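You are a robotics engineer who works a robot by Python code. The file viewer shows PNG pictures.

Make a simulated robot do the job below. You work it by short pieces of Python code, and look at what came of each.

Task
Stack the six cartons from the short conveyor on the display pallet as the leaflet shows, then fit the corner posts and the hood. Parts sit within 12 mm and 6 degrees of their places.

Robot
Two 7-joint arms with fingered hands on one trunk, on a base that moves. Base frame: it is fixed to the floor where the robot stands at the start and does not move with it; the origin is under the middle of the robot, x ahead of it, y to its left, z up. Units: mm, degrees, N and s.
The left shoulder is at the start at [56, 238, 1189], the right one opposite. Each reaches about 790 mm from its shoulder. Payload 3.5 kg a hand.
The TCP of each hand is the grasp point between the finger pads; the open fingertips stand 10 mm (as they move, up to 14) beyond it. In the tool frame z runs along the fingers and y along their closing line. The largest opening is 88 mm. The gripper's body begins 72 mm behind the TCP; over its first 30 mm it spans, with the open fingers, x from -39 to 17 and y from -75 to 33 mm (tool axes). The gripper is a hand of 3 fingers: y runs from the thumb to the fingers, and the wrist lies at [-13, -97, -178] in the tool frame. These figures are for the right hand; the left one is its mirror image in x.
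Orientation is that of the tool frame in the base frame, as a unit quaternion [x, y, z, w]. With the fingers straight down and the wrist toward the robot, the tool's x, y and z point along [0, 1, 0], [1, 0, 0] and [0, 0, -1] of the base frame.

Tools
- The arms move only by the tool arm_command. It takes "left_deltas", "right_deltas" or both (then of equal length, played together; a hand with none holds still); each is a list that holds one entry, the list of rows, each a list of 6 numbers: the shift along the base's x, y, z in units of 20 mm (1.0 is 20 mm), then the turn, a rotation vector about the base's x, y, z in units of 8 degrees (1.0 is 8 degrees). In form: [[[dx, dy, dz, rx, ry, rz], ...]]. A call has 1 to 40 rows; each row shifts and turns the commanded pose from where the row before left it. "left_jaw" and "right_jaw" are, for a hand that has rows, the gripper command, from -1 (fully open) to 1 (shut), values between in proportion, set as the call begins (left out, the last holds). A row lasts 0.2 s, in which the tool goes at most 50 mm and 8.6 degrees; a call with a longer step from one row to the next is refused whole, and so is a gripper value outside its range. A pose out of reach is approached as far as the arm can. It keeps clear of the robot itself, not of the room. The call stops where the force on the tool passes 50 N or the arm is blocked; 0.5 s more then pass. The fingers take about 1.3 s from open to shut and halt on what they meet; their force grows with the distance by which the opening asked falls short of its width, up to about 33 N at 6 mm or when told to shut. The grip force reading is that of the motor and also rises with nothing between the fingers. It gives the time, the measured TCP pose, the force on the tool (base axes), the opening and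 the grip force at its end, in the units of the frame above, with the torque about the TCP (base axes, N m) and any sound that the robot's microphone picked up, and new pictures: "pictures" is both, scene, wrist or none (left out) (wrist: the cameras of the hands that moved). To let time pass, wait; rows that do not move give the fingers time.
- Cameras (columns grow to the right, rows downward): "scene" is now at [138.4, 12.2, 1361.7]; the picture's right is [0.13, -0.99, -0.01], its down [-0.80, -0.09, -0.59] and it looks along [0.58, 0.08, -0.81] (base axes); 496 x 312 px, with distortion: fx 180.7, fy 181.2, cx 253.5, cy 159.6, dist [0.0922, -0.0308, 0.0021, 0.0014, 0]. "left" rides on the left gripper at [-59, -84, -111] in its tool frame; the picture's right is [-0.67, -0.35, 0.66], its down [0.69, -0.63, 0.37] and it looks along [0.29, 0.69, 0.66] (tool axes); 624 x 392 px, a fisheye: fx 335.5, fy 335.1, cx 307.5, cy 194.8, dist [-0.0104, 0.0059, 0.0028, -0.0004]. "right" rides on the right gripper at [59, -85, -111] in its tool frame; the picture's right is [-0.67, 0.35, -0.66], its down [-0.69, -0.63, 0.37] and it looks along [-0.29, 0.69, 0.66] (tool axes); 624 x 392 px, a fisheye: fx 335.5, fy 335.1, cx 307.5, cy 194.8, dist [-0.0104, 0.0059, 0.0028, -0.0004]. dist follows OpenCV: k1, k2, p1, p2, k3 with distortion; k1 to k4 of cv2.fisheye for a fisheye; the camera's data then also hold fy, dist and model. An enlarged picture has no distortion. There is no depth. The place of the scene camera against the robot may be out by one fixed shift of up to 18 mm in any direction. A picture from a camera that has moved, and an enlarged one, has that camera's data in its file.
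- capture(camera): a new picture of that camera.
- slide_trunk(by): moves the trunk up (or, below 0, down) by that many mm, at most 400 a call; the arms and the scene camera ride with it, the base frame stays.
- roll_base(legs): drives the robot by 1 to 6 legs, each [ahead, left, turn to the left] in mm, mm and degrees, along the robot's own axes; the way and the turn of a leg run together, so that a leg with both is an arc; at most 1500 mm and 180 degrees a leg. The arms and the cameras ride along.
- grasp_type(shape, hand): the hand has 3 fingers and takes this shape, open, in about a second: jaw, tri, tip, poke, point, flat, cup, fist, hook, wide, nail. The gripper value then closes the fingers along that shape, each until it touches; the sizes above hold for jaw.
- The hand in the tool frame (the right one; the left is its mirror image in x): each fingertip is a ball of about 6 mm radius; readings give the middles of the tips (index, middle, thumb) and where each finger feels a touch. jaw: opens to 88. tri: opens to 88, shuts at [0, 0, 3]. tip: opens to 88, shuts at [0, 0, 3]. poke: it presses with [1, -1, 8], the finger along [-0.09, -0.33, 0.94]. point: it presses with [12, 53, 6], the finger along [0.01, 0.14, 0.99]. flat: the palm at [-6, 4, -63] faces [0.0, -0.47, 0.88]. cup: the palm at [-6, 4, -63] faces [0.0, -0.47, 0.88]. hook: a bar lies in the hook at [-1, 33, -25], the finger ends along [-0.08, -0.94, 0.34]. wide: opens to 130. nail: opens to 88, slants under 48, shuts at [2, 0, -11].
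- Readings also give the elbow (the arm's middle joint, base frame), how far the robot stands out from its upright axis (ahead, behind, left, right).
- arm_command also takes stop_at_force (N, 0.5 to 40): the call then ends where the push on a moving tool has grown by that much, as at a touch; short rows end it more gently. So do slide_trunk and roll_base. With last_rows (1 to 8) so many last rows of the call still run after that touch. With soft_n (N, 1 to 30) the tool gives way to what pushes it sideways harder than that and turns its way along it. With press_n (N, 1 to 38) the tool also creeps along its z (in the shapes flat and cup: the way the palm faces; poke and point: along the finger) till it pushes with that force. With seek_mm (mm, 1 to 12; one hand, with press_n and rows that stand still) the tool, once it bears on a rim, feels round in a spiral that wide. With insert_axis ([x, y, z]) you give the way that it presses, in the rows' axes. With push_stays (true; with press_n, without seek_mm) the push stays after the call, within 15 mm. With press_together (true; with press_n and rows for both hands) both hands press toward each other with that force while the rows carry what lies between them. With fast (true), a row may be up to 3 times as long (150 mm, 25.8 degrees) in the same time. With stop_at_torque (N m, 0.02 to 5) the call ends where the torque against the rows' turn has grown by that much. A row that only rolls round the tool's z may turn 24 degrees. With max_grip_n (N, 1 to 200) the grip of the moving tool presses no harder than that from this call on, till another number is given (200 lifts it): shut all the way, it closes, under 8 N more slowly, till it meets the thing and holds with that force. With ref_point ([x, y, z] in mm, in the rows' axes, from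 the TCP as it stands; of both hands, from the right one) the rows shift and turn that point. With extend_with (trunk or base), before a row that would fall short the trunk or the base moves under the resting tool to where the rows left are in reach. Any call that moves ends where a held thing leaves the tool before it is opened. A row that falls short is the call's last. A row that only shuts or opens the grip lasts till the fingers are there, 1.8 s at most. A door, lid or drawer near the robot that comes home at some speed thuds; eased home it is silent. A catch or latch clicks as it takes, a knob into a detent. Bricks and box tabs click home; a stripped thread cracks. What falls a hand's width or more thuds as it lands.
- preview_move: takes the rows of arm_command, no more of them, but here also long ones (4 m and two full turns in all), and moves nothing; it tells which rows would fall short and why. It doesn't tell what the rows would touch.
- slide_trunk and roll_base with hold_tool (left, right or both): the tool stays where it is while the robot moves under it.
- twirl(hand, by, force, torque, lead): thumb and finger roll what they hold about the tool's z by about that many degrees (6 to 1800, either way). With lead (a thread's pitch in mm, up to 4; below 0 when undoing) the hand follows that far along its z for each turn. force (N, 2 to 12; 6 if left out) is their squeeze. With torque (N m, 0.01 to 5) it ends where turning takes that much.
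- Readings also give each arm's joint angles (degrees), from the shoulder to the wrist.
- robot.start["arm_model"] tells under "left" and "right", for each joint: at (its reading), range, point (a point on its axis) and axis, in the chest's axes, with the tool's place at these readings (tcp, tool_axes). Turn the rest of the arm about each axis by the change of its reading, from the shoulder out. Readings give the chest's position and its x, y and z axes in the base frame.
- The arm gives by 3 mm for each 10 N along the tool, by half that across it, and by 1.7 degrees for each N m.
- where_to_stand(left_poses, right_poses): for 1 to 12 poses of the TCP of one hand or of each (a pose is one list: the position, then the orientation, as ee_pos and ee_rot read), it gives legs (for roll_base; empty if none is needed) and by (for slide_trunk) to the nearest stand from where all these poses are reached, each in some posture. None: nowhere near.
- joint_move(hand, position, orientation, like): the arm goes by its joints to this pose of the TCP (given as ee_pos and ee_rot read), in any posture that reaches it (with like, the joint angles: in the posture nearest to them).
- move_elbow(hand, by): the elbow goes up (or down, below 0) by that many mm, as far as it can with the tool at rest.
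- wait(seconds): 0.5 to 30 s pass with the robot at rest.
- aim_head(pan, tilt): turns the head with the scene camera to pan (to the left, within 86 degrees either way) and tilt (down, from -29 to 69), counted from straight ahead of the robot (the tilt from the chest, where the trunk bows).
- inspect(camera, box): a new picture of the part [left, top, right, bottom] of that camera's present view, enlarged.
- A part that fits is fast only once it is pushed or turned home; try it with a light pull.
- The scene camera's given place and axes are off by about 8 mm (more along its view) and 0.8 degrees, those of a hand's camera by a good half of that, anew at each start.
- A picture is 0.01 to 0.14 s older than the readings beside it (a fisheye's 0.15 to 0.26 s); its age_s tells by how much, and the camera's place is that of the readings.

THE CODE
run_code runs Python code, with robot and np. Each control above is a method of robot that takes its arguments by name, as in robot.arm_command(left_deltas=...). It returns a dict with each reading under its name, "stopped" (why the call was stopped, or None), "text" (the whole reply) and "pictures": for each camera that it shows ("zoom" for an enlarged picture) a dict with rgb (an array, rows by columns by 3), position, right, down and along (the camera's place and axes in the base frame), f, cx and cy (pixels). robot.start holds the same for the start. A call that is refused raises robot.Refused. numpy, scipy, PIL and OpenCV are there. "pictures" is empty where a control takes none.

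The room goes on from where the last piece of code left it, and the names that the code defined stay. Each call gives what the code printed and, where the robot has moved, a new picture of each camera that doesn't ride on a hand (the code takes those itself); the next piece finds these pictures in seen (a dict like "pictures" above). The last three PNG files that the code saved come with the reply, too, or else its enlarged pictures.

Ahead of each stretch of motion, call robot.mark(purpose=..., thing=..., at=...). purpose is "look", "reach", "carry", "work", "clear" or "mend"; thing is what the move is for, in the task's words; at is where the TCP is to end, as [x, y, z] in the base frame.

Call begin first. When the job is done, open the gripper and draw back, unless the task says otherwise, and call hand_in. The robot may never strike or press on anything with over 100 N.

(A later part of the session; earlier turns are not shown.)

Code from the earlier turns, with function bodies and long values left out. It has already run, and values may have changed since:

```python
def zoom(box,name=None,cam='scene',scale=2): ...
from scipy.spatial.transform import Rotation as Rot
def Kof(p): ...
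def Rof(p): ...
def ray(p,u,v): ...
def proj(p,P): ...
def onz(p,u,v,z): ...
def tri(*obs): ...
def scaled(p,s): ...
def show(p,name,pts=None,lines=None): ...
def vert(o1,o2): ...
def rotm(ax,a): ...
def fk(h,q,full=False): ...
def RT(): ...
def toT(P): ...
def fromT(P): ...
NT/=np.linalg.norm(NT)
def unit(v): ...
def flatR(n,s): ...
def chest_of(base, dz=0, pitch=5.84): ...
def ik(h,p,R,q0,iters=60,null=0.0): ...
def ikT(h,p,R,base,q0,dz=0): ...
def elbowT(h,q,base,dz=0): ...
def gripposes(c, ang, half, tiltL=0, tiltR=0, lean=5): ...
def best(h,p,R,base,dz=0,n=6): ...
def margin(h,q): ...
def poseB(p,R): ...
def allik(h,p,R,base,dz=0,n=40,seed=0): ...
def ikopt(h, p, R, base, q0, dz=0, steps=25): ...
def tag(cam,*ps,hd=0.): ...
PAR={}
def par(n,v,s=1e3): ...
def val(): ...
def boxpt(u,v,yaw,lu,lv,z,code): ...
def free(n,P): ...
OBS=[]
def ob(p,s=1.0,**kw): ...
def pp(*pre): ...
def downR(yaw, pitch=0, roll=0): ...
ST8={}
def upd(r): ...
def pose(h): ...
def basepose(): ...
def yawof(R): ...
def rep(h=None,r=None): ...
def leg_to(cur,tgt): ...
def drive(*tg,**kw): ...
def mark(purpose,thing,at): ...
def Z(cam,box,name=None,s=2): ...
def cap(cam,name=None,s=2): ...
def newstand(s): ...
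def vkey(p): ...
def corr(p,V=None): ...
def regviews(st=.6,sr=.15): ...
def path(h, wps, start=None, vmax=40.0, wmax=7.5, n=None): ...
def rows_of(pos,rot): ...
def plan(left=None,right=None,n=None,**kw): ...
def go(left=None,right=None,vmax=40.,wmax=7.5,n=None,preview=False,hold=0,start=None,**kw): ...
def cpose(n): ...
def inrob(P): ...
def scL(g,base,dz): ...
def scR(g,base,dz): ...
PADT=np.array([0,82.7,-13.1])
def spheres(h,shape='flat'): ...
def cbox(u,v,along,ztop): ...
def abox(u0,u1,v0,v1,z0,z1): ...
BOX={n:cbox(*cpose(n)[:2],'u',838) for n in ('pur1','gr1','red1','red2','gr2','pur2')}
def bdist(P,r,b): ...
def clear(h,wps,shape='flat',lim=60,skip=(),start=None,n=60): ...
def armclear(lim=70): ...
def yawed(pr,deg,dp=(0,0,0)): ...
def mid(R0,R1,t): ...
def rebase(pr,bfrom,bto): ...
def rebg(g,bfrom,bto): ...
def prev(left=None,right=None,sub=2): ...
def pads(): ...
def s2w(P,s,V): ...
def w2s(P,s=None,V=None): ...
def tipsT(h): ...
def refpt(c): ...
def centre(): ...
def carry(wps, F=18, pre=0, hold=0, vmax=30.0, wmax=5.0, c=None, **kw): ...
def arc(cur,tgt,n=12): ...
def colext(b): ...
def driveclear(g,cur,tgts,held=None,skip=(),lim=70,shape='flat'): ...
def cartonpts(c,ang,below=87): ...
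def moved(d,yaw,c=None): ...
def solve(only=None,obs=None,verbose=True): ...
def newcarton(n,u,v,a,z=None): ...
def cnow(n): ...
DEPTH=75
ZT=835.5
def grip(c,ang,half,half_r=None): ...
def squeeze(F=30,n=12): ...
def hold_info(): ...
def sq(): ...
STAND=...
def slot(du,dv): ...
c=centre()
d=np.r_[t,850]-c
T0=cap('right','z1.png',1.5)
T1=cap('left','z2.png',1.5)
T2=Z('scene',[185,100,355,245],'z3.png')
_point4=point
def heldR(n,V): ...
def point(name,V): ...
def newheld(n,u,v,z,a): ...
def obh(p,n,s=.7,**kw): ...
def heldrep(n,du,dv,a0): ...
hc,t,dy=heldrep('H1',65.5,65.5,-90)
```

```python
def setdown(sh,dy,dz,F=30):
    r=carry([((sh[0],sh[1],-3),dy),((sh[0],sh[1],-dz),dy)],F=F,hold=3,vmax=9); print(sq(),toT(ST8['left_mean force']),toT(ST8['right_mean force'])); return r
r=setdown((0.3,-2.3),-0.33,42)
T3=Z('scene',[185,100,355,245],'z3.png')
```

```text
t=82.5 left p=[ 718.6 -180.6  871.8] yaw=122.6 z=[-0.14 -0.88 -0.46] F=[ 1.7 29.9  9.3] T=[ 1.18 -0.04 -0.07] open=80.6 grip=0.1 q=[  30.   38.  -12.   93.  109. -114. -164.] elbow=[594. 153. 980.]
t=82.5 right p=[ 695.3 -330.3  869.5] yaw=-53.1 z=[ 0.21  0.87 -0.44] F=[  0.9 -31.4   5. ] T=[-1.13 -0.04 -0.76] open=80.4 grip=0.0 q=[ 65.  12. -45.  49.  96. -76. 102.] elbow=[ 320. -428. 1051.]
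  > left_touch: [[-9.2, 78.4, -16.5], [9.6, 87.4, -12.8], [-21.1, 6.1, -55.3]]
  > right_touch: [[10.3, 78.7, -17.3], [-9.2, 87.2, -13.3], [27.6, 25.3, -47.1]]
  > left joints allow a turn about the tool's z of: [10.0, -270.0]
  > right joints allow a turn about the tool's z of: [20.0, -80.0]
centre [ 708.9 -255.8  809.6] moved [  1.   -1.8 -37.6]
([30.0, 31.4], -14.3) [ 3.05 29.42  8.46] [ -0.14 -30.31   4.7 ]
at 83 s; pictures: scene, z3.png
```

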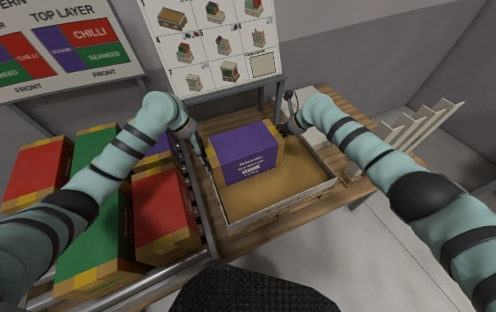

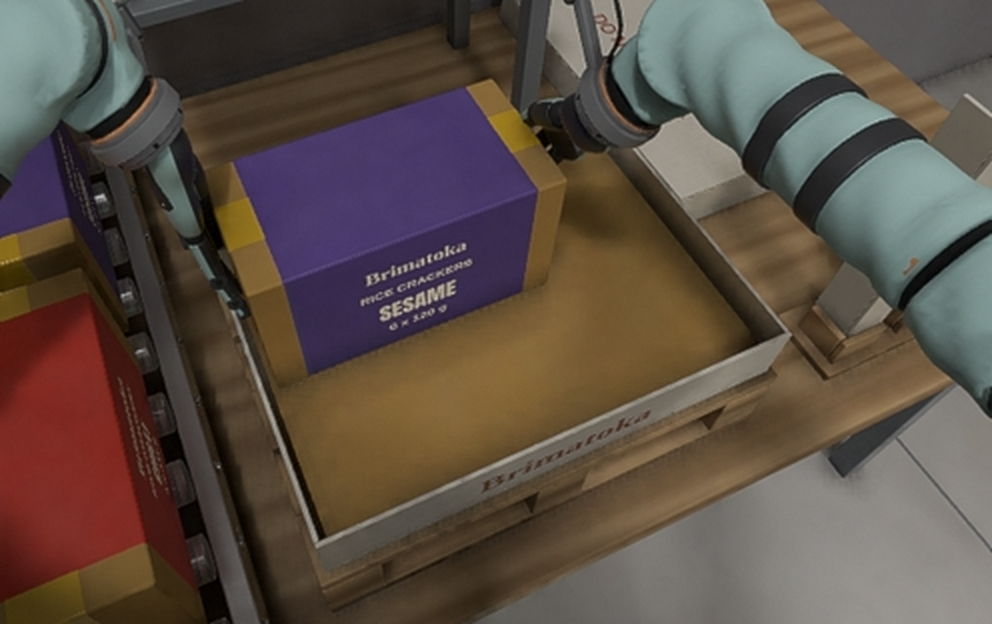

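```python
def release(out=(21,21),up=110,to=None,vmax=35):
    pl,pr=pose('left'),pose('right'); a=pr[0]+pr[1]@PADT-pl[0]-pl[1]@PADT
    nl=pl[1]@NT; nr=pr[1]@NT; a=nl-nr; a[2]=0; a=unit(a); rows={}
    W={}
    for h,(p,R),d in (('left',pl,-a*out[0]),('right',pr,a*out[1])):
        W[h]=[(p+d+[0,0,up],R)]+([to[h]] if to else [])
    n=max(len(path(h,W[h],start=(pose(h)[0]+(W[h][0][0]-pose(h)[0])*[1,1,0],pose(h)[1]),vmax=vmax)[0])-1 for h in W)
    for h in W:
        p,R=pose(h); d=(W[h][0][0]-p)*[1,1,0]
        first=[list(map(float,np.r_[fromT(d*f+[0,0,z])/20,0,0,0])) for f,z in ((.25,1),(.35,1),(.4,1))]
        rows[h+'_deltas']=[first+rows_of(*path(h,W[h],start=(p+d+[0,0,3],R),vmax=vmax,n=n))]
    r=upd(robot.arm_command(**rows)); rep('left'); rep('right',r)
    print('off target',{h:(pose(h)[0]-W[h][-1][0]).round(1) for h in W}); return r
mark('clear','sesame carton',pose('right')[0]+[0,-20,115])
r=release(up=115); pads()
U0=cap('right','z1.png',1.5); U1=cap('left','z2.png',1.5)
```

```text
t=85.5 left p=[ 713.4 -172.7  985.6] yaw=125.2 z=[-0.14 -0.9  -0.42] F=[-0.4 -0.1  0.7] T=[-0.01  0.05 -0.01] open=0.2 grip=0.0 q=[  36.   50.  -12.  103.  127. -117. -150.] elbow=[ 630.  182. 1038.]
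t=85.5 right p=[ 693.5 -337.1  984.7] yaw=-49.1 z=[ 0.18  0.9  -0.4 ] F=[ 0.5  0.8 -0.2] T=[-0.   -0.01 -0.01] open=80.4 grip=0.1 q=[ 72.  19. -41.  60. 106. -89. 115.] elbow=[ 321. -455. 1092.]
  > left joints allow a turn about the tool's z of: [30.0, -250.0]
  > right joints allow a turn about the tool's z of: [30.0, -110.0]
off target {'left': array([ -5.2, -13.1,  -1.2]), 'right': array([-1.8, 14.2,  0.2])}
left pad [ 689.6 -124.6  921.3] tips [[700.7, -119.2, 923.3], [680.4, -119.5, 919.8], [737.0, -115.7, 949.9]]
right pad [ 722.6 -385.3  922.7] tips [[730.0, -392.5, 931.8], [716.3, -391.4, 914.9], [734.9, -393.4, 975.7]]
at 85 s; pictures: scene, z1.png, z2.png
```

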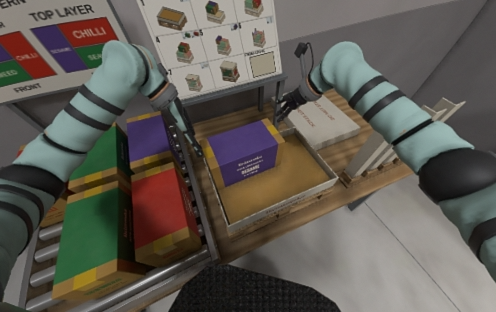

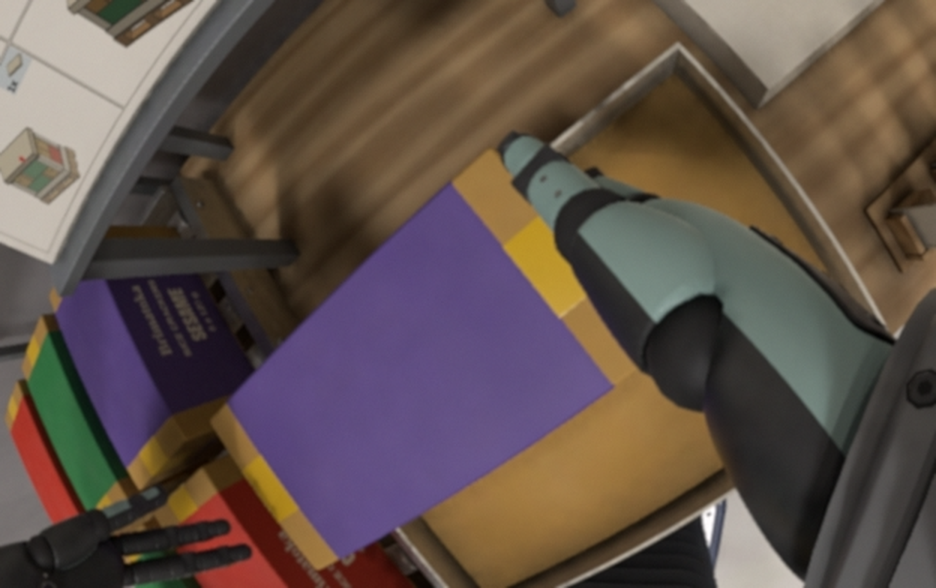

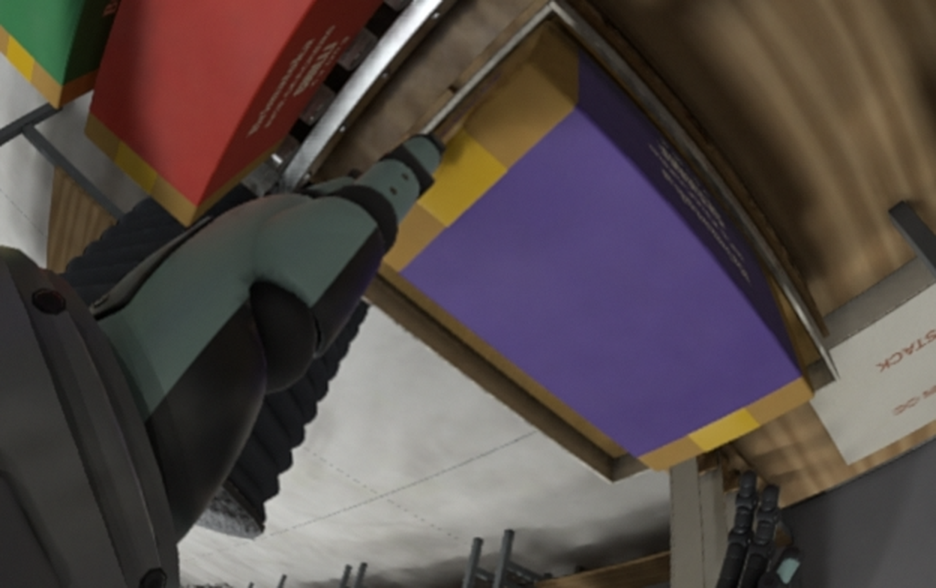

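```python
newheld('HA',709,-257,744,-90); PAR['HAp']=[0,0,.1]; PAR['HAr']=[0,0,.1]
obh(U0,'HA',BL_l=(451,183),BR_l=(614,386),FL_l=(227,402),FR_l=(339,560)); ob(U0,.7,tray_BR=(680,43),deck_BR=(675,74))
obh(U1,'HA',FL_l=(577,107),FR_l=(399,273),BL_l=(803,376),BR_l=(638,459)); ob(U1,.8,tray_BR=(836,379),tray_FR=(613,482))
regviews(); solve(verbose=False); pp('t','d'); heldrep('HA',65.5,65.5,-90)
BOX['A']=cbox(708,-256,'v',882)
def hands(): return {h:pose(h) for h in ('left','right')}
u,v,a=cnow('grB'); sb=(196,v-262,42); driveclear(hands(),basepose(),[sb])
```

```text
tu=642.4±0.8, tv=-321.5±0.8, ta=0.2±0.1, tlu=282.1±0.6, tlv=412.8±0.9, tz=772.7±0.8, tzb=711.0±1.1, dlu=265.6±1.0, dlv=395.3±1.1, dz=742.1±1.1
s6u=-2.0±1.1, s6v=-1.0±1.2, s6a=0.2±0.1, HAu=707.1±1.0, HAv=-251.9±1.0, HAz=748.7±1.2, HAa=-88.3±0.2, HAp=-0.0±0.1, HAr=-0.0±0.1
bottom middle [ 708.3 -252.9  748.7] target [ 708.9 -256.8] shift [ 0.6 -3.9] yaw fix -1.47
left {'A': 32}
right {'stand': 65, 'A': 26}
column reaches u 394
at 85 s; pictures: none, as the robot has not moved
```

```python
U2=Z('left',[300,0,440,100],'z1.png',1.3); U3=Z('scene',[195,115,345,235],'z2.png')
```

```text
at 85 s; pictures: z1.png, z2.png
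```

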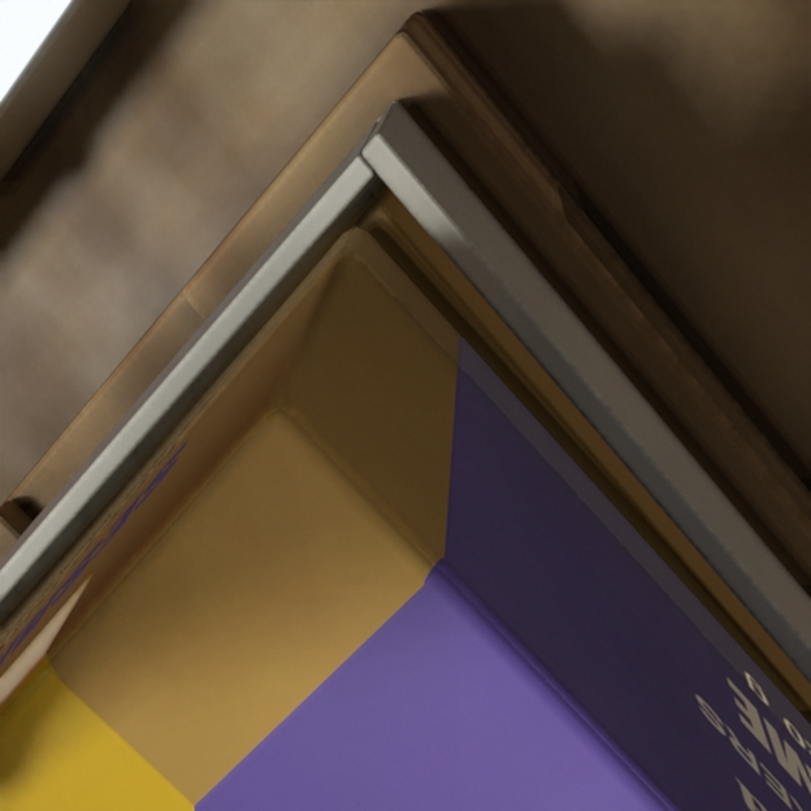

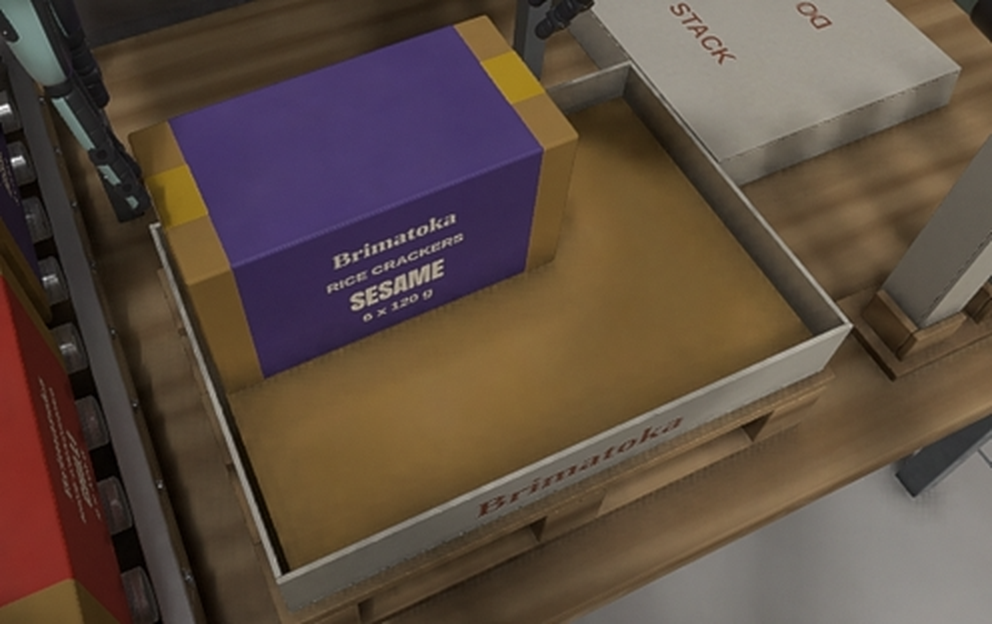

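```python
mark('mend','sesame carton',pose('left')[0]+[24,-5,-75])
p,R=pose('left')
r=go(left=[(p+[24,9,-25],R),(p+[24,8,-75],R)],vmax=25)
p,R=pose('left'); tp=tipsT('left'); dv=(-129.5+5.5)-tp[:2,1].min()-1.0; print(dv)
r=go(left=[(p+[0,dv,0],R)],vmax=3,hold=4); pads()
U4=Z('scene',[195,115,345,235],'z2.png'); U5=cap('right','z1.png',1.5)
```

```text
t=87.1 left p=[ 739.3 -163.9  909.8] yaw=125.2 z=[-0.14 -0.9  -0.42] F=[-0.6 -0.1 -0.5] T=[0.   0.   0.02] open=0.2 grip=0.0 q=[  31.   43.  -10.   93.  117. -116. -164.] elbow=[604. 172. 995.]
  > left joints allow a turn about the tool's z of: [10.0, -260.0]
-14.25988474567464
t=89.7 left p=[ 739.9 -178.   910.7] yaw=124.6 z=[-0.14 -0.9  -0.42] F=[ 0.4  2.6 -0.3] T=[ 0.2  -0.06 -0.07] open=0.2 grip=0.0 q=[  33.   42.  -12.   92.  116. -115. -163.] elbow=[ 610.  159. 1001.]
  > left_touch: [[-10.6, 78.8, -16.9], [9.1, 87.1, -11.7], [-34.4, 43.6, -34.4]]
  > left joints allow a turn about the tool's z of: [10.0, -260.0]
left pad [ 716.3 -129.4  846.7] tips [[727.1, -122.6, 847.4], [706.3, -123.8, 846.3], [764.3, -119.5, 876.0]]
right pad [ 722.5 -385.   922.9] tips [[729.9, -392.1, 932.0], [716.2, -391.1, 915.1], [734.8, -393.1, 975.9]]
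at 90 s; pictures: scene, z2.png, z1.png
```

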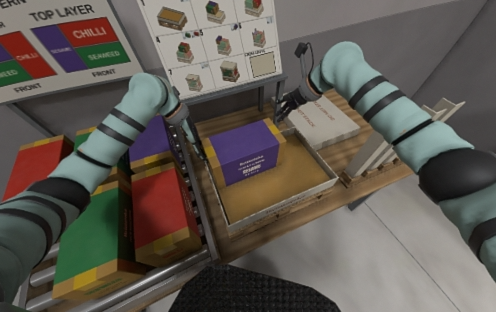

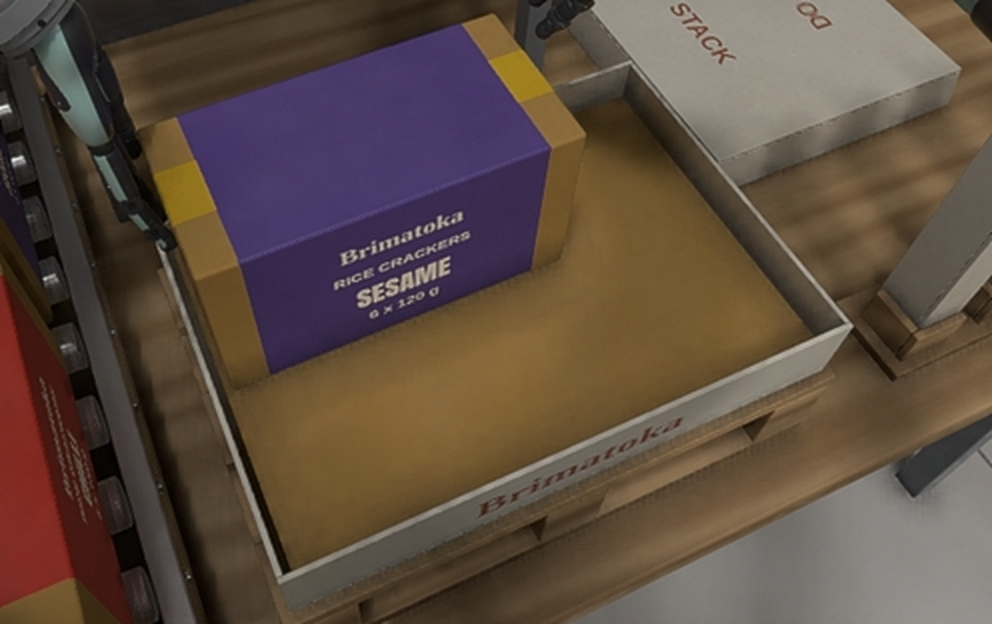

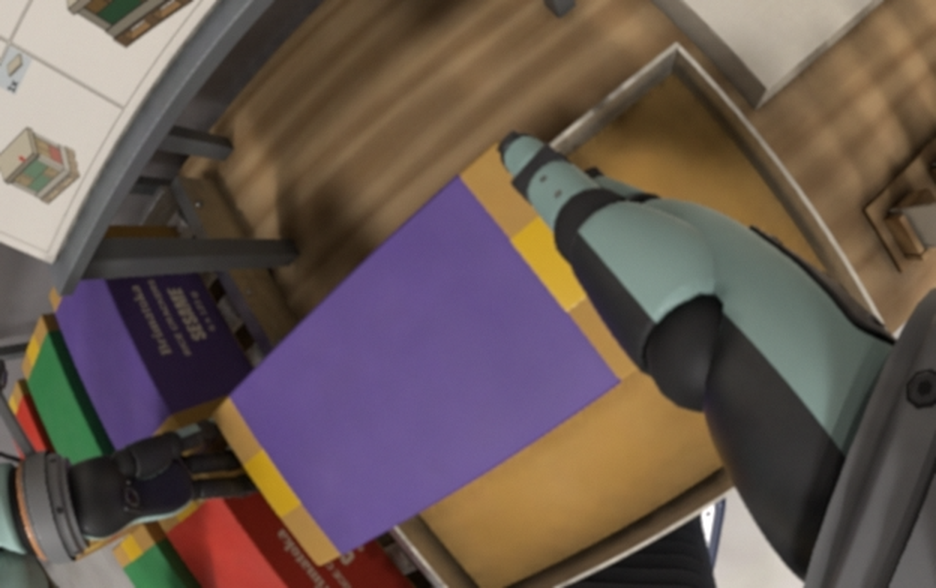

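```python
obh(U3,'HA',FL_l=(170,119),BL_l=(455,27),BR_l=(542,149),FR_l=(232,266),FR_lb=(263,377),BR_lb=(526,272)); ob(U3,.7,tray_BR=(631,62),tray_FR=(851,325),tray_FL=(278,579),tray_BL=(150,227))
def newplaced(n,u,v,z,a): newheld(n,u,v,z,a); PAR[n+'p']=[0,0,.1]; PAR[n+'r']=[0,0,.1]
newplaced('HP1',709,-257,746,-90)
obh(U5,'HP1',BL_l=(458,176),BR_l=(620,380),FL_l=(229,398),FR_l=(340,555))
obh(U4,'HP1',FL_l=(177,116),BL_l=(462,24),BR_l=(549,148),FR_l=(240,264),FR_lb=(269,373),BR_lb=(532,271))
regviews(); solve(verbose=False); pp('t','d','z'); heldrep('HA',65.5,65.5,-90); hc,t,dy=heldrep('HP1',65.5,65.5,-90)
assert abs(t[1]-hc[1])<2.2
mark('clear','sesame carton',pose('left')[0]+[0,12,80])
p,R=pose('left'); r=go(left=[(p+[-2,9,6],R),(p+[-22,12,80],R)],vmax=30)
u,v,a=cnow('grB'); sb=(196,v-262,42)
mark('reach','seaweed carton',[u,v,ZT-DEPTH])
r=drive(sb); STAND=7; newstand(7)
u,v,a=cnow('grB'); g=grip([u,v,868],a,128.7+12,128.7+8)
Lw=[(g['left'][0]+[-10,20,45],g['left'][1]),g['left']]; Rw=[(g['right'][0]+[-10,20,45],g['right'][1]),g['right']]
clear('left',Lw); clear('right',Rw)
r=go(left=Lw,right=Rw); pads()
V0_=cap('right','z1.png',1.5); V1_=cap('left','z2.png',1.5)
```

```text
ztop=835.9±0.5, zroll=697.9±0.8, tu=642.5±0.8, tv=-321.5±0.8, ta=0.2±0.1, tlu=281.7±0.6, tlv=412.8±0.8, tz=773.2±0.8, tzb=711.4±1.1, dlu=265.2±1.0, dlv=395.2±1.1, dz=742.6±1.1, ztab=620.6±3.3
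s6u=-1.8±1.0, s6v=-0.8±1.1, s6a=0.2±0.1, HAu=707.1±0.9, HAv=-252.3±0.9, HAz=748.9±1.0, HAa=-88.6±0.2, HAp=0.0±0.1, HAr=-0.0±0.1
bottom middle [ 708.3 -253.1  748.9] target [ 708.8 -256.4] shift [ 0.5 -3.4] yaw fix -1.16
s6u=-1.8±1.0, s6v=-0.8±1.1, s6a=0.2±0.1, HP1u=708.0±1.3, HP1v=-255.8±1.3, HP1z=748.8±1.4, HP1a=-88.9±0.2, HP1p=0.0±0.1, HP1r=0.0±0.1
bottom middle [ 709.1 -256.6  748.8] target [ 708.8 -256.4] shift [-0.3  0.2] yaw fix -0.82
t=91.2 left p=[ 717.9 -166.5  991.6] yaw=125.1 z=[-0.14 -0.9  -0.42] F=[-0.7  0.8 -0.1] T=[-0.   -0.01  0.01] open=0.2 grip=0.1 q=[  37.   52.  -12.  103.  128. -118. -150.] elbow=[ 632.  183. 1043.]
  > left joints allow a turn about the tool's z of: [30.0, -250.0]
base [193.4 -56.7  41.4] None
left clearance {'gr1': 30}
right clearance {'gr1': 22, 'gr2': 27}
t=97.6 left p=[530.5 220.8 932.4] yaw=-146.3 z=[ 0.89 -0.17 -0.42] F=[-0.2  0.2 -0.2] T=[ 0.02 -0.03  0.  ] open=0.2 grip=0.1 q=[  41.   25.  -37.  115.   88. -106. -118.] elbow=[166. 349. 970.]
  > left joints allow a turn about the tool's z of: [210.0, -170.0]
  > right joints allow a turn about the tool's z of: [40.0, -80.0]
t=97.6 right p=[713.4 191.8 930.9] yaw=40.0 z=[-0.9  0.2 -0.4] F=[-0.3  0.  -0.2] T=[0.01 0.03 0.02] open=80.4 grip=0.0 q=[  59.   38.  -34.   59.  125. -106.   89.] elbow=[ 663. -129. 1071.]
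  > left joints allow a turn about the tool's z of: [210.0, -170.0]
  > right joints allow a turn about the tool's z of: [40.0, -80.0]
left pad [481.7 198.2 868.3] tips [[475.2, 209.1, 868.9], [476.1, 188.9, 867.2], [474.6, 245.7, 897.7]]
right pad [762.  220.1 868.9] tips [[769.3, 227.4, 878.0], [768.0, 213.7, 861.1], [770.3, 232.4, 921.8]]
at 98 s; pictures: scene, z1.png, z2.png
```

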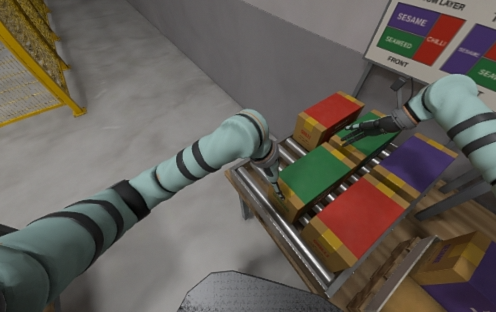

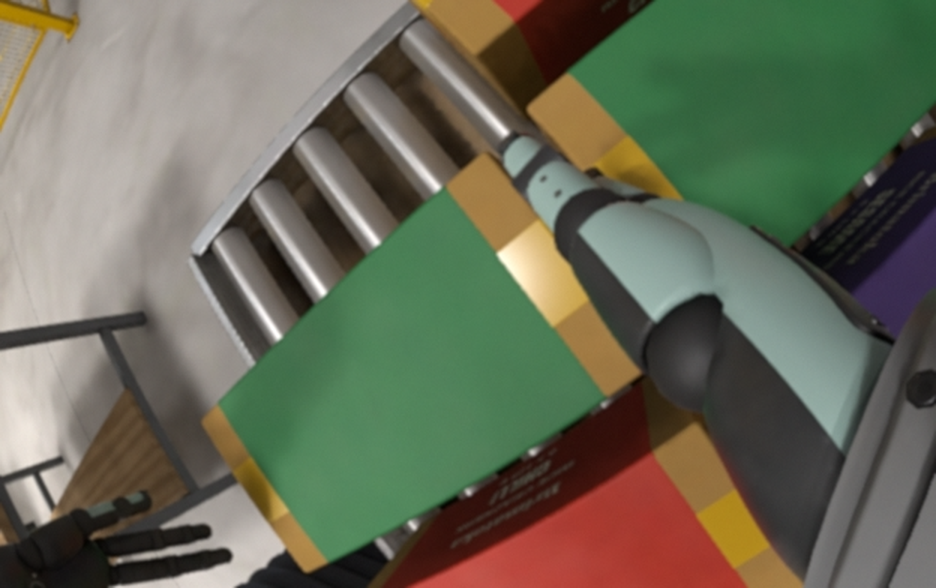

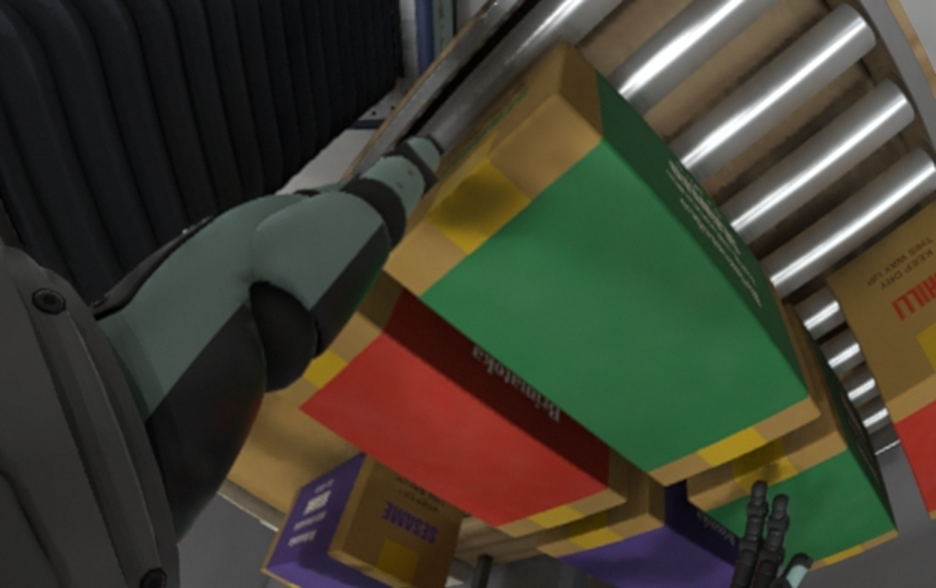

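```python
newcarton('grC',624,207,0); newcarton('redC',625,43,0)
ob(V0_,.6,grC_BL_l=(446,186),grC_BR_l=(607,398),grC_FL_l=(217,405),grC_FR_l=(328,564),gr2_FL_l=(567,71),redC_BL_l=(652,452))
ob(V1_,.6,grC_FL_l=(604,139),grC_FR_l=(417,298),grC_BL_l=(811,396),grC_BR_l=(645,474),redC_FR_l=(300,408),redC_BR_l=(498,527),redC_BL_l=(609,488))
regviews(); solve(verbose=False); pp('s7','grC','redC'); u,v,a=cnow('grC'); print(u,v,a,cnow('gr2'))
def takecarton(u,v,a,zt=ZT):
    seq=[grip([u,v,zt+12],a,128.7+10,128.7+4),grip([u,v,zt-DEPTH+12],a,128.7+7,128.7+3),grip([u,v,zt-DEPTH],a,128.7)]
    r=go(left=[s['left'] for s in seq],right=[s['right'] for s in seq],vmax=22)
    assert not r['stopped']
    return squeeze(30,11)
r=takecarton(u,v,a)
assert min(sq()[0])>24
mark('carry','seaweed carton',[576,-330,880])
pb=(165,-165,-28); b=basepose(); c=centre(); print(rebase((c,np.eye(3)),b,(0,0,0))[0], rebase(([577,-256,0],np.eye(3)),pb,(0,0,0))[0])
```

```text
s7u=-0.6±1.2, s7v=-1.5±1.5, s7a=-0.1±0.1, grCu=627.9±1.0, grCv=205.6±1.1, grCa=-0.7±0.2, redCu=629.3±1.2, redCv=43.2±1.2, redCa=0.2±0.4
627.7899337070257 208.1607764860812 -0.5553049929873374 [915.95 212.55   0.74]
t=99.6 left p=[547.7 221.  824.5] yaw=-145.6 z=[ 0.9  -0.15 -0.42] F=[-2.3  0.1  0.4] T=[-0.01  0.14 -0.06] open=0.2 grip=0.1 q=[  32.   18.  -39.  101.   71.  -91. -138.] elbow=[151. 303. 931.]
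  > left_touch: [[-9.8, 79.2, -15.8], [8.7, 87.0, -11.8], -]
  > right_touch: [[10.5, 79.4, -17.1], -, -]
  > left joints allow a turn about the tool's z of: [220.0, -170.0]
  > right joints allow a turn about the tool's z of: [20.0, -40.0]
t=99.6 right p=[708.6 193.7 821.9] yaw=40.0 z=[-0.9  0.2 -0.4] F=[ 1.1 -0.2  0.3] T=[ 0.02 -0.1  -0.03] open=80.4 grip=0.1 q=[ 56.  28. -33.  41. 115. -96.  70.] elbow=[ 636.  -98. 1038.]
  > left_touch: [[-9.8, 79.2, -15.8], [8.7, 87.0, -11.8], -]
  > right_touch: [[10.5, 79.4, -17.1], -, -]
  > left joints allow a turn about the tool's z of: [220.0, -170.0]
  > right joints allow a turn about the tool's z of: [20.0, -40.0]
t=102.4 left p=[555.4 219.1 823.5] yaw=-146.0 z=[ 0.89 -0.14 -0.43] F=[-31.    0.7   0. ] T=[-0.04  0.55  0.3 ] open=0.2 grip=0.0 q=[  33.   17.  -40.   99.   70.  -91. -136.] elbow=[159. 301. 934.]
t=102.4 right p=[704.3 194.2 823.6] yaw=36.9 z=[-0.88  0.23 -0.41] F=[31.8 -0.6 -3. ] T=[-0.04 -0.45 -0.9 ] open=0.1 grip=0.0 q=[ 53.  30. -34.  47. 113. -94.  75.] elbow=[ 636. -114. 1030.]
  > left_touch: [[-10.4, 79.5, -17.9], [9.0, 87.8, -13.9], [-20.1, 5.6, -56.0]]
  > right_touch: [[9.3, 79.6, -17.4], [-8.7, 87.3, -13.8], [26.6, 26.4, -46.1]]
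  > left joints allow a turn about the tool's z of: [220.0, -160.0]
  > right joints allow a turn about the tool's z of: [30.0, -50.0]
left tips n [-58.  -57.9 -57.7]
right tips n [-57.5 -57.6 -57.5]
pad distance 249.6
[502.85 -90.49 760.98] [406.5  113.07   0.  ]
at 102 s; pictures: scene
```

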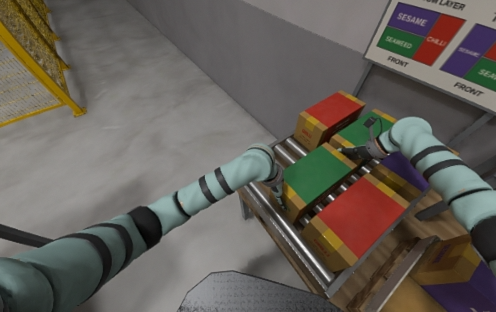

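```python
BOX.pop('gr1'); BOX['red1']=cbox(629,43,'u',ZT); BOX['A']=cbox(708,-256,'v',887)
pb=(152,-45,-35)
cmid=rebase(([480,20,978],np.eye(3)),(0,0,0),b)[0]; ym=(-90-pb[2])+b[2]-a
gm=moved(cmid-c,ym); driveclear(gm,b,[pb],held=cartonpts(cmid,ym,63))
s=[gm,rebg(grip([577,-256,950],-90,125),pb,b),rebg(grip([577,-256,807],-90,125),pb,b)]
prev([x['left'] for x in s],[x['right'] for x in s])
r=carry([((-2,4,70),0),((-8,12,160),-2),(cmid-c,ym)],F=30,hold=4,vmax=24); hold_info(); print(sq())
assert min(sq()[0])>24 and sq()[1]>6 and not r['stopped']
r=drive(pb); STAND=8; newstand(8); print(sq(),centre())
assert min(sq()[0])>22
W0=Z('scene',[160,80,370,250],'z3.png')
```

```text
left {}
right {}
held {'A': 28}
column reaches u 391
every row is in reach
t=106.5 left p=[ 467.8  300.2 1039.3] yaw=-158.4 z=[ 0.84 -0.35 -0.42] F=[-25.1   5.9  -4.9] T=[0.15 0.37 0.14] open=0.2 grip=0.0 q=[  50.   47.  -26.  118.  124. -110. -127.] elbow=[ 119.  434. 1066.]
t=106.5 right p=[ 608.2  245.2 1039.4] yaw=24.5 z=[-0.81  0.42 -0.41] F=[26.  -6.5 -3.6] T=[-0.11 -0.31 -0.66] open=0.1 grip=0.0 q=[ 64.  44. -40.  94. 117. -93. 131.] elbow=[ 679. -142. 1105.]
  > left_touch: [[-10.6, 79.5, -17.9], [9.0, 88.1, -13.7], [-20.7, 6.6, -55.2]]
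  > right_touch: [[9.6, 79.9, -18.3], [-10.3, 89.1, -15.1], [30.3, 26.5, -46.9]]
  > left joints allow a turn about the tool's z of: [300.0, -250.0]
  > right joints allow a turn about the tool's z of: [50.0, -150.0]
centre [539.1 274.  976.9] moved [-91.4  66.  215.9]
left tips n [-56.7 -57.8 -57.9]
right tips n [-57.5 -58.6 -58.8]
pad distance 250.1
([25.8, 26.8], 8.5)
base [150.4 -44.3 -35.7] None
([26.1, 26.8], 9.2) [ 551.91 -307.6   977.53]
at 124 s; pictures: scene, z3.png
```

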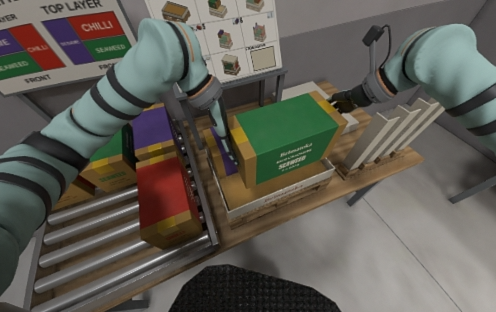

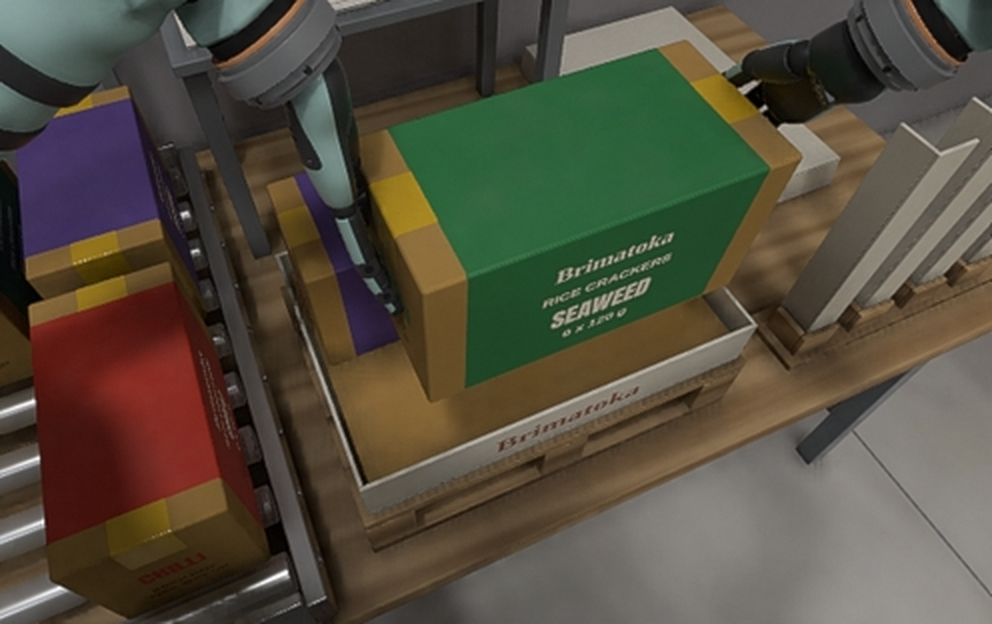

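```python
t,ta=slot(-65.5,65.5); c=centre(); d=np.r_[t[0]-11,t[1],851]-c
r=carry([(d*[.8,.9,.3],0.8),(d,1.0)],F=30,hold=3,vmax=24)
X0=cap('right','z1.png',1.5); X1=cap('left','z2.png',1.5); X2=Z('scene',[195,110,350,235],'z3.png')
```

```text
t=127.0 left p=[ 575.2 -180.3  911.9] yaw=123.8 z=[-0.13 -0.89 -0.44] F=[-0.6 30.5 -4. ] T=[ 0.75 -0.19  0.08] open=80.7 grip=0.1 q=[  27.   44.  -22.  118.  108. -106. -146.] elbow=[552. 201. 990.]
t=127.0 right p=[ 557.  -331.3  912. ] yaw=-52.9 z=[ 0.21  0.88 -0.42] F=[  1.4 -30.5  -5.2] T=[-0.7   0.12 -0.75] open=80.8 grip=0.1 q=[ 54.  33. -46.  89.  99. -82. 123.] elbow=[ 188. -496. 1033.]
  > left_touch: [[-10.5, 78.8, -18.9], [8.9, 87.5, -13.7], [-22.6, 6.9, -55.3]]
  > right_touch: [[10.2, 78.9, -18.1], [-7.9, 87.7, -14.3], [25.2, 27.1, -45.8]]
  > left joints allow a turn about the tool's z of: [280.0, -270.0]
  > right joints allow a turn about the tool's z of: [70.0, -140.0]
centre [ 567.7 -256.4  849.8] moved [  15.8   51.2 -127.8]
at 127 s; pictures: scene, z1.png, z2.png, z3.png
```

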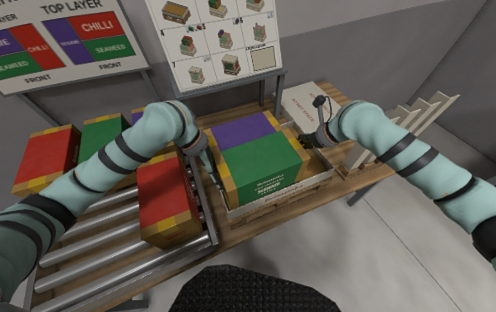

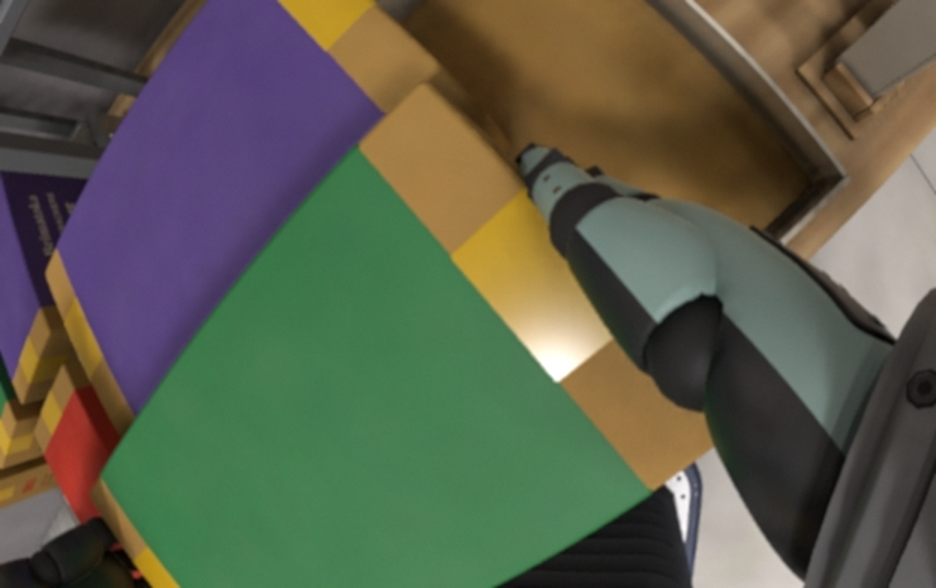

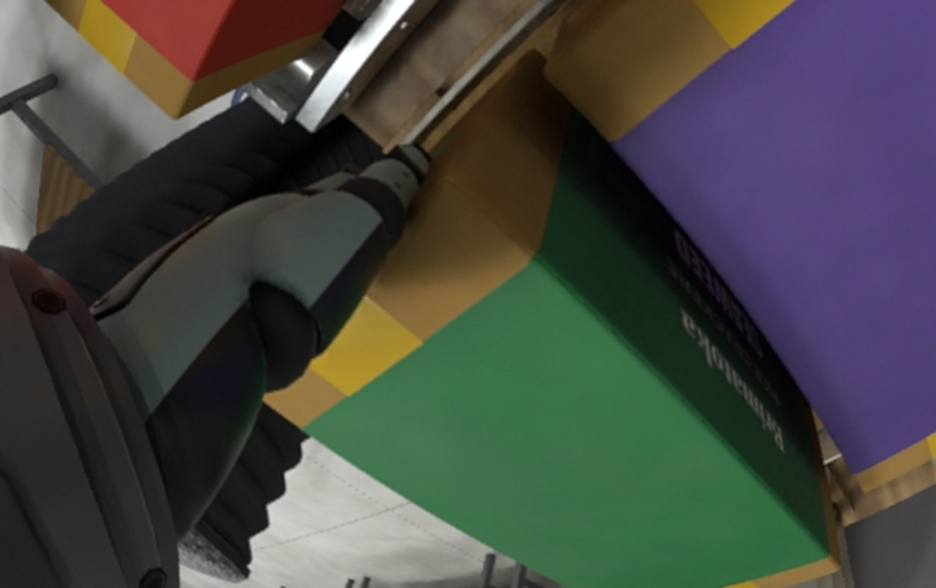

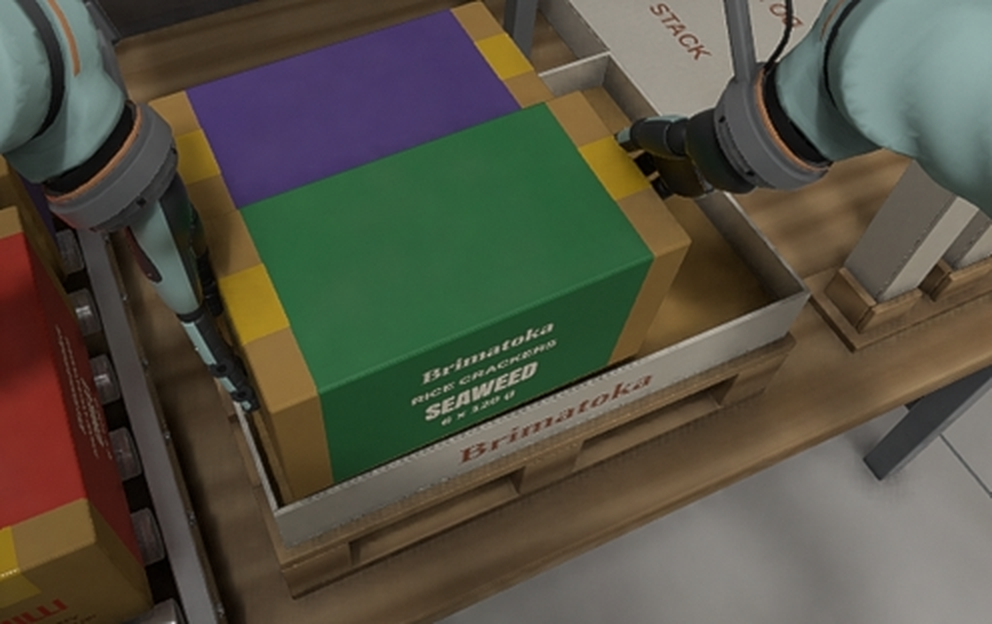

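```python
newheld('H2',567,-256,786,-90)
obh(X0,'H2',BL_l=(357,145),BR_l=(654,492),FL_l=(100,475)); ob(X0,.7,tray_FR=(848,178)); obh(X0,'HP1',FL_l=(55,247),BR_l=(385,115))
obh(X1,'H2',FL_l=(536,256),FR_l=(304,430),BL_l=(830,556)); obh(X1,'HP1',FR_l=(612,144),BR_l=(853,475))
obh(X2,'H2',FL_l=(241,209),BL_l=(544,102),BR_l=(653,258),FR_l=(318,395),FR_lb=(334,485),BR_lb=(607,366)); obh(X2,'HP1',FL_l=(186,90),BL_l=(450,9))
ob(X2,.7,tray_BR=(609,54),tray_FR=(810,293),tray_FL=(275,513),tray_FL_b=(286,548))
regviews(); solve(verbose=False); hc,t,dy=heldrep('H2',-65.5,65.5,-90); heldrep('HP1',65.5,65.5,-90)
def resid(*ps):
    V=val()
    for p,n,u,v,s in OBS:
        if any(p is q for q in ps): 
            e=proj(corr(p,V),point(n,V))[0]-[u,v]
            if np.linalg.norm(e)>3.5: print(p['cam'],n,e.round(0),end='; ')
    print()
resid(X0,X1,X2)
```

```text
s8u=-0.2±1.0, s8v=-0.0±1.1, s8a=0.0±0.1, H2u=567.9±1.0, H2v=-256.5±0.9, H2z=782.1±1.0, H2a=-88.8±0.2, H2p=-0.3±0.2, H2r=2.9±0.3
bottom middle [ 568.1 -256.5  782.1] target [ 577.3 -256.2] shift [9.2 0.3] yaw fix -0.94
HP1u=708.2±0.9, HP1v=-257.3±0.9, HP1z=748.4±1.0, HP1a=-89.1±0.2, HP1p=-0.0±0.1, HP1r=0.1±0.1, s8u=-0.2±1.0, s8v=-0.0±1.1, s8a=0.0±0.1
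bottom middle [ 708.4 -257.3  748.4] target [ 708.3 -255.6] shift [-0.   1.7] yaw fix -0.63
right H2.BL.l [ 4. -5.]; right H2.BR.l [ 3. -5.]; left H2.FL.l [-4. -2.]; left H2.FR.l [-4. -4.]; scene H2.FL.l [-4.  2.]; scene H2.BR.l [ 3. -2.];
at 127 s; pictures: none, as the robot has not moved
```

```python
def fixrot(n,dy,k=1.):
    V=val(); R=heldR(n,V); Rt=rotm([0,0,1],np.radians(V[n+'a']+dy)); return Rot.from_rotvec(Rot.from_matrix(Rt@R.T).as_rotvec()*k)
def setdown(n,hc,t,dy,dz,F=30,k=1.):
    c=centre(); rr=fixrot(n,dy,k); sh=np.r_[t,hc[2]]-(c+rr.apply(hc-c)); rv=np.degrees(rr.as_rotvec()); print('shift',sh.round(1),'rot',rv.round(2))
    r=carry([(sh*[.6,.6,1],0,rv*.8),(sh+[0,0,-2],0,rv),(sh+[0,0,-dz],0,rv)],F=F,hold=3,vmax=8,wmax=1.5); print(sq(),toT(ST8['left_mean force']),toT(ST8['right_mean force'])); return r
r=setdown('H2',hc,t+[-.5,-.7],dy+.3,38)
if sq()[1]<3:
    r=squeeze(7,9)
X3=cap('right','z1.png',1.5); X4=cap('left','z2.png',1.5); X5=Z('scene',[195,110,350,235],'z3.png')
```

```text
shift [12.1 -0.7 -0.1] rot [ 0.22  2.86 -0.64]
t=129.9 left p=[ 590.4 -181.6  875.8] yaw=125.7 z=[-0.17 -0.88 -0.44] F=[ 0.2 30.   2.7] T=[ 0.86 -0.24  0.08] open=80.7 grip=0.0 q=[  26.   42.  -22.  109.  107. -105. -154.] elbow=[541. 194. 978.]
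t=129.9 right p=[ 570.1 -329.5  873.6] yaw=-56.3 z=[ 0.2   0.88 -0.44] F=[ -0.4 -30.    0.7] T=[-1.05  0.06 -0.69] open=80.8 grip=0.1 q=[ 55.  29. -48.  80.  97. -80. 119.] elbow=[ 203. -479. 1027.]
  > left_touch: [[-8.4, 77.7, -18.1], [8.8, 88.3, -12.6], [-22.8, 8.7, -56.5]]
  > right_touch: [[9.7, 79.7, -17.3], [-9.3, 87.0, -13.2], [25.4, 26.0, -45.8]]
  > left joints allow a turn about the tool's z of: [30.0, -270.0]
  > right joints allow a turn about the tool's z of: [60.0, -120.0]
centre [ 579.4 -256.   813. ] moved [ 11.7   0.4 -36.7]
([30.0, 30.0], -3.4) [ 1.02 29.34  1.85] [ -0.81 -29.76   0.44]
t=132.2 left p=[ 591.8 -175.2  876.5] yaw=127.2 z=[-0.17 -0.89 -0.42] F=[-2.1  5.1 -0.7] T=[ 0.23  0.05 -0.07] open=80.7 grip=0.0 q=[  24.   42.  -21.  110.  108. -104. -156.] elbow=[536. 203. 976.]
t=132.2 right p=[ 567.9 -333.8  875.1] yaw=-53.1 z=[ 0.18  0.89 -0.41] F=[ 0.4 -6.2  0.7] T=[-0.48 -0.05 -0.1 ] open=80.8 grip=0.0 q=[ 54.  29. -47.  78. 100. -80. 115.] elbow=[ 203. -479. 1026.]
  > left_touch: [[-9.4, 77.9, -16.4], [8.9, 86.5, -11.5], [-22.2, 5.3, -52.7]]
  > right_touch: [[8.9, 77.1, -16.2], [-9.8, 85.7, -11.9], -]
  > left joints allow a turn about the tool's z of: [20.0, -270.0]
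  > right joints allow a turn about the tool's z of: [60.0, -120.0]
left tips n [-53.8 -53.2 -58.2]
right tips n [-53.4 -52.8 -56.7]
pad distance 258.1
at 132 s; pictures: scene, z1.png, z2.png, z3.png
```

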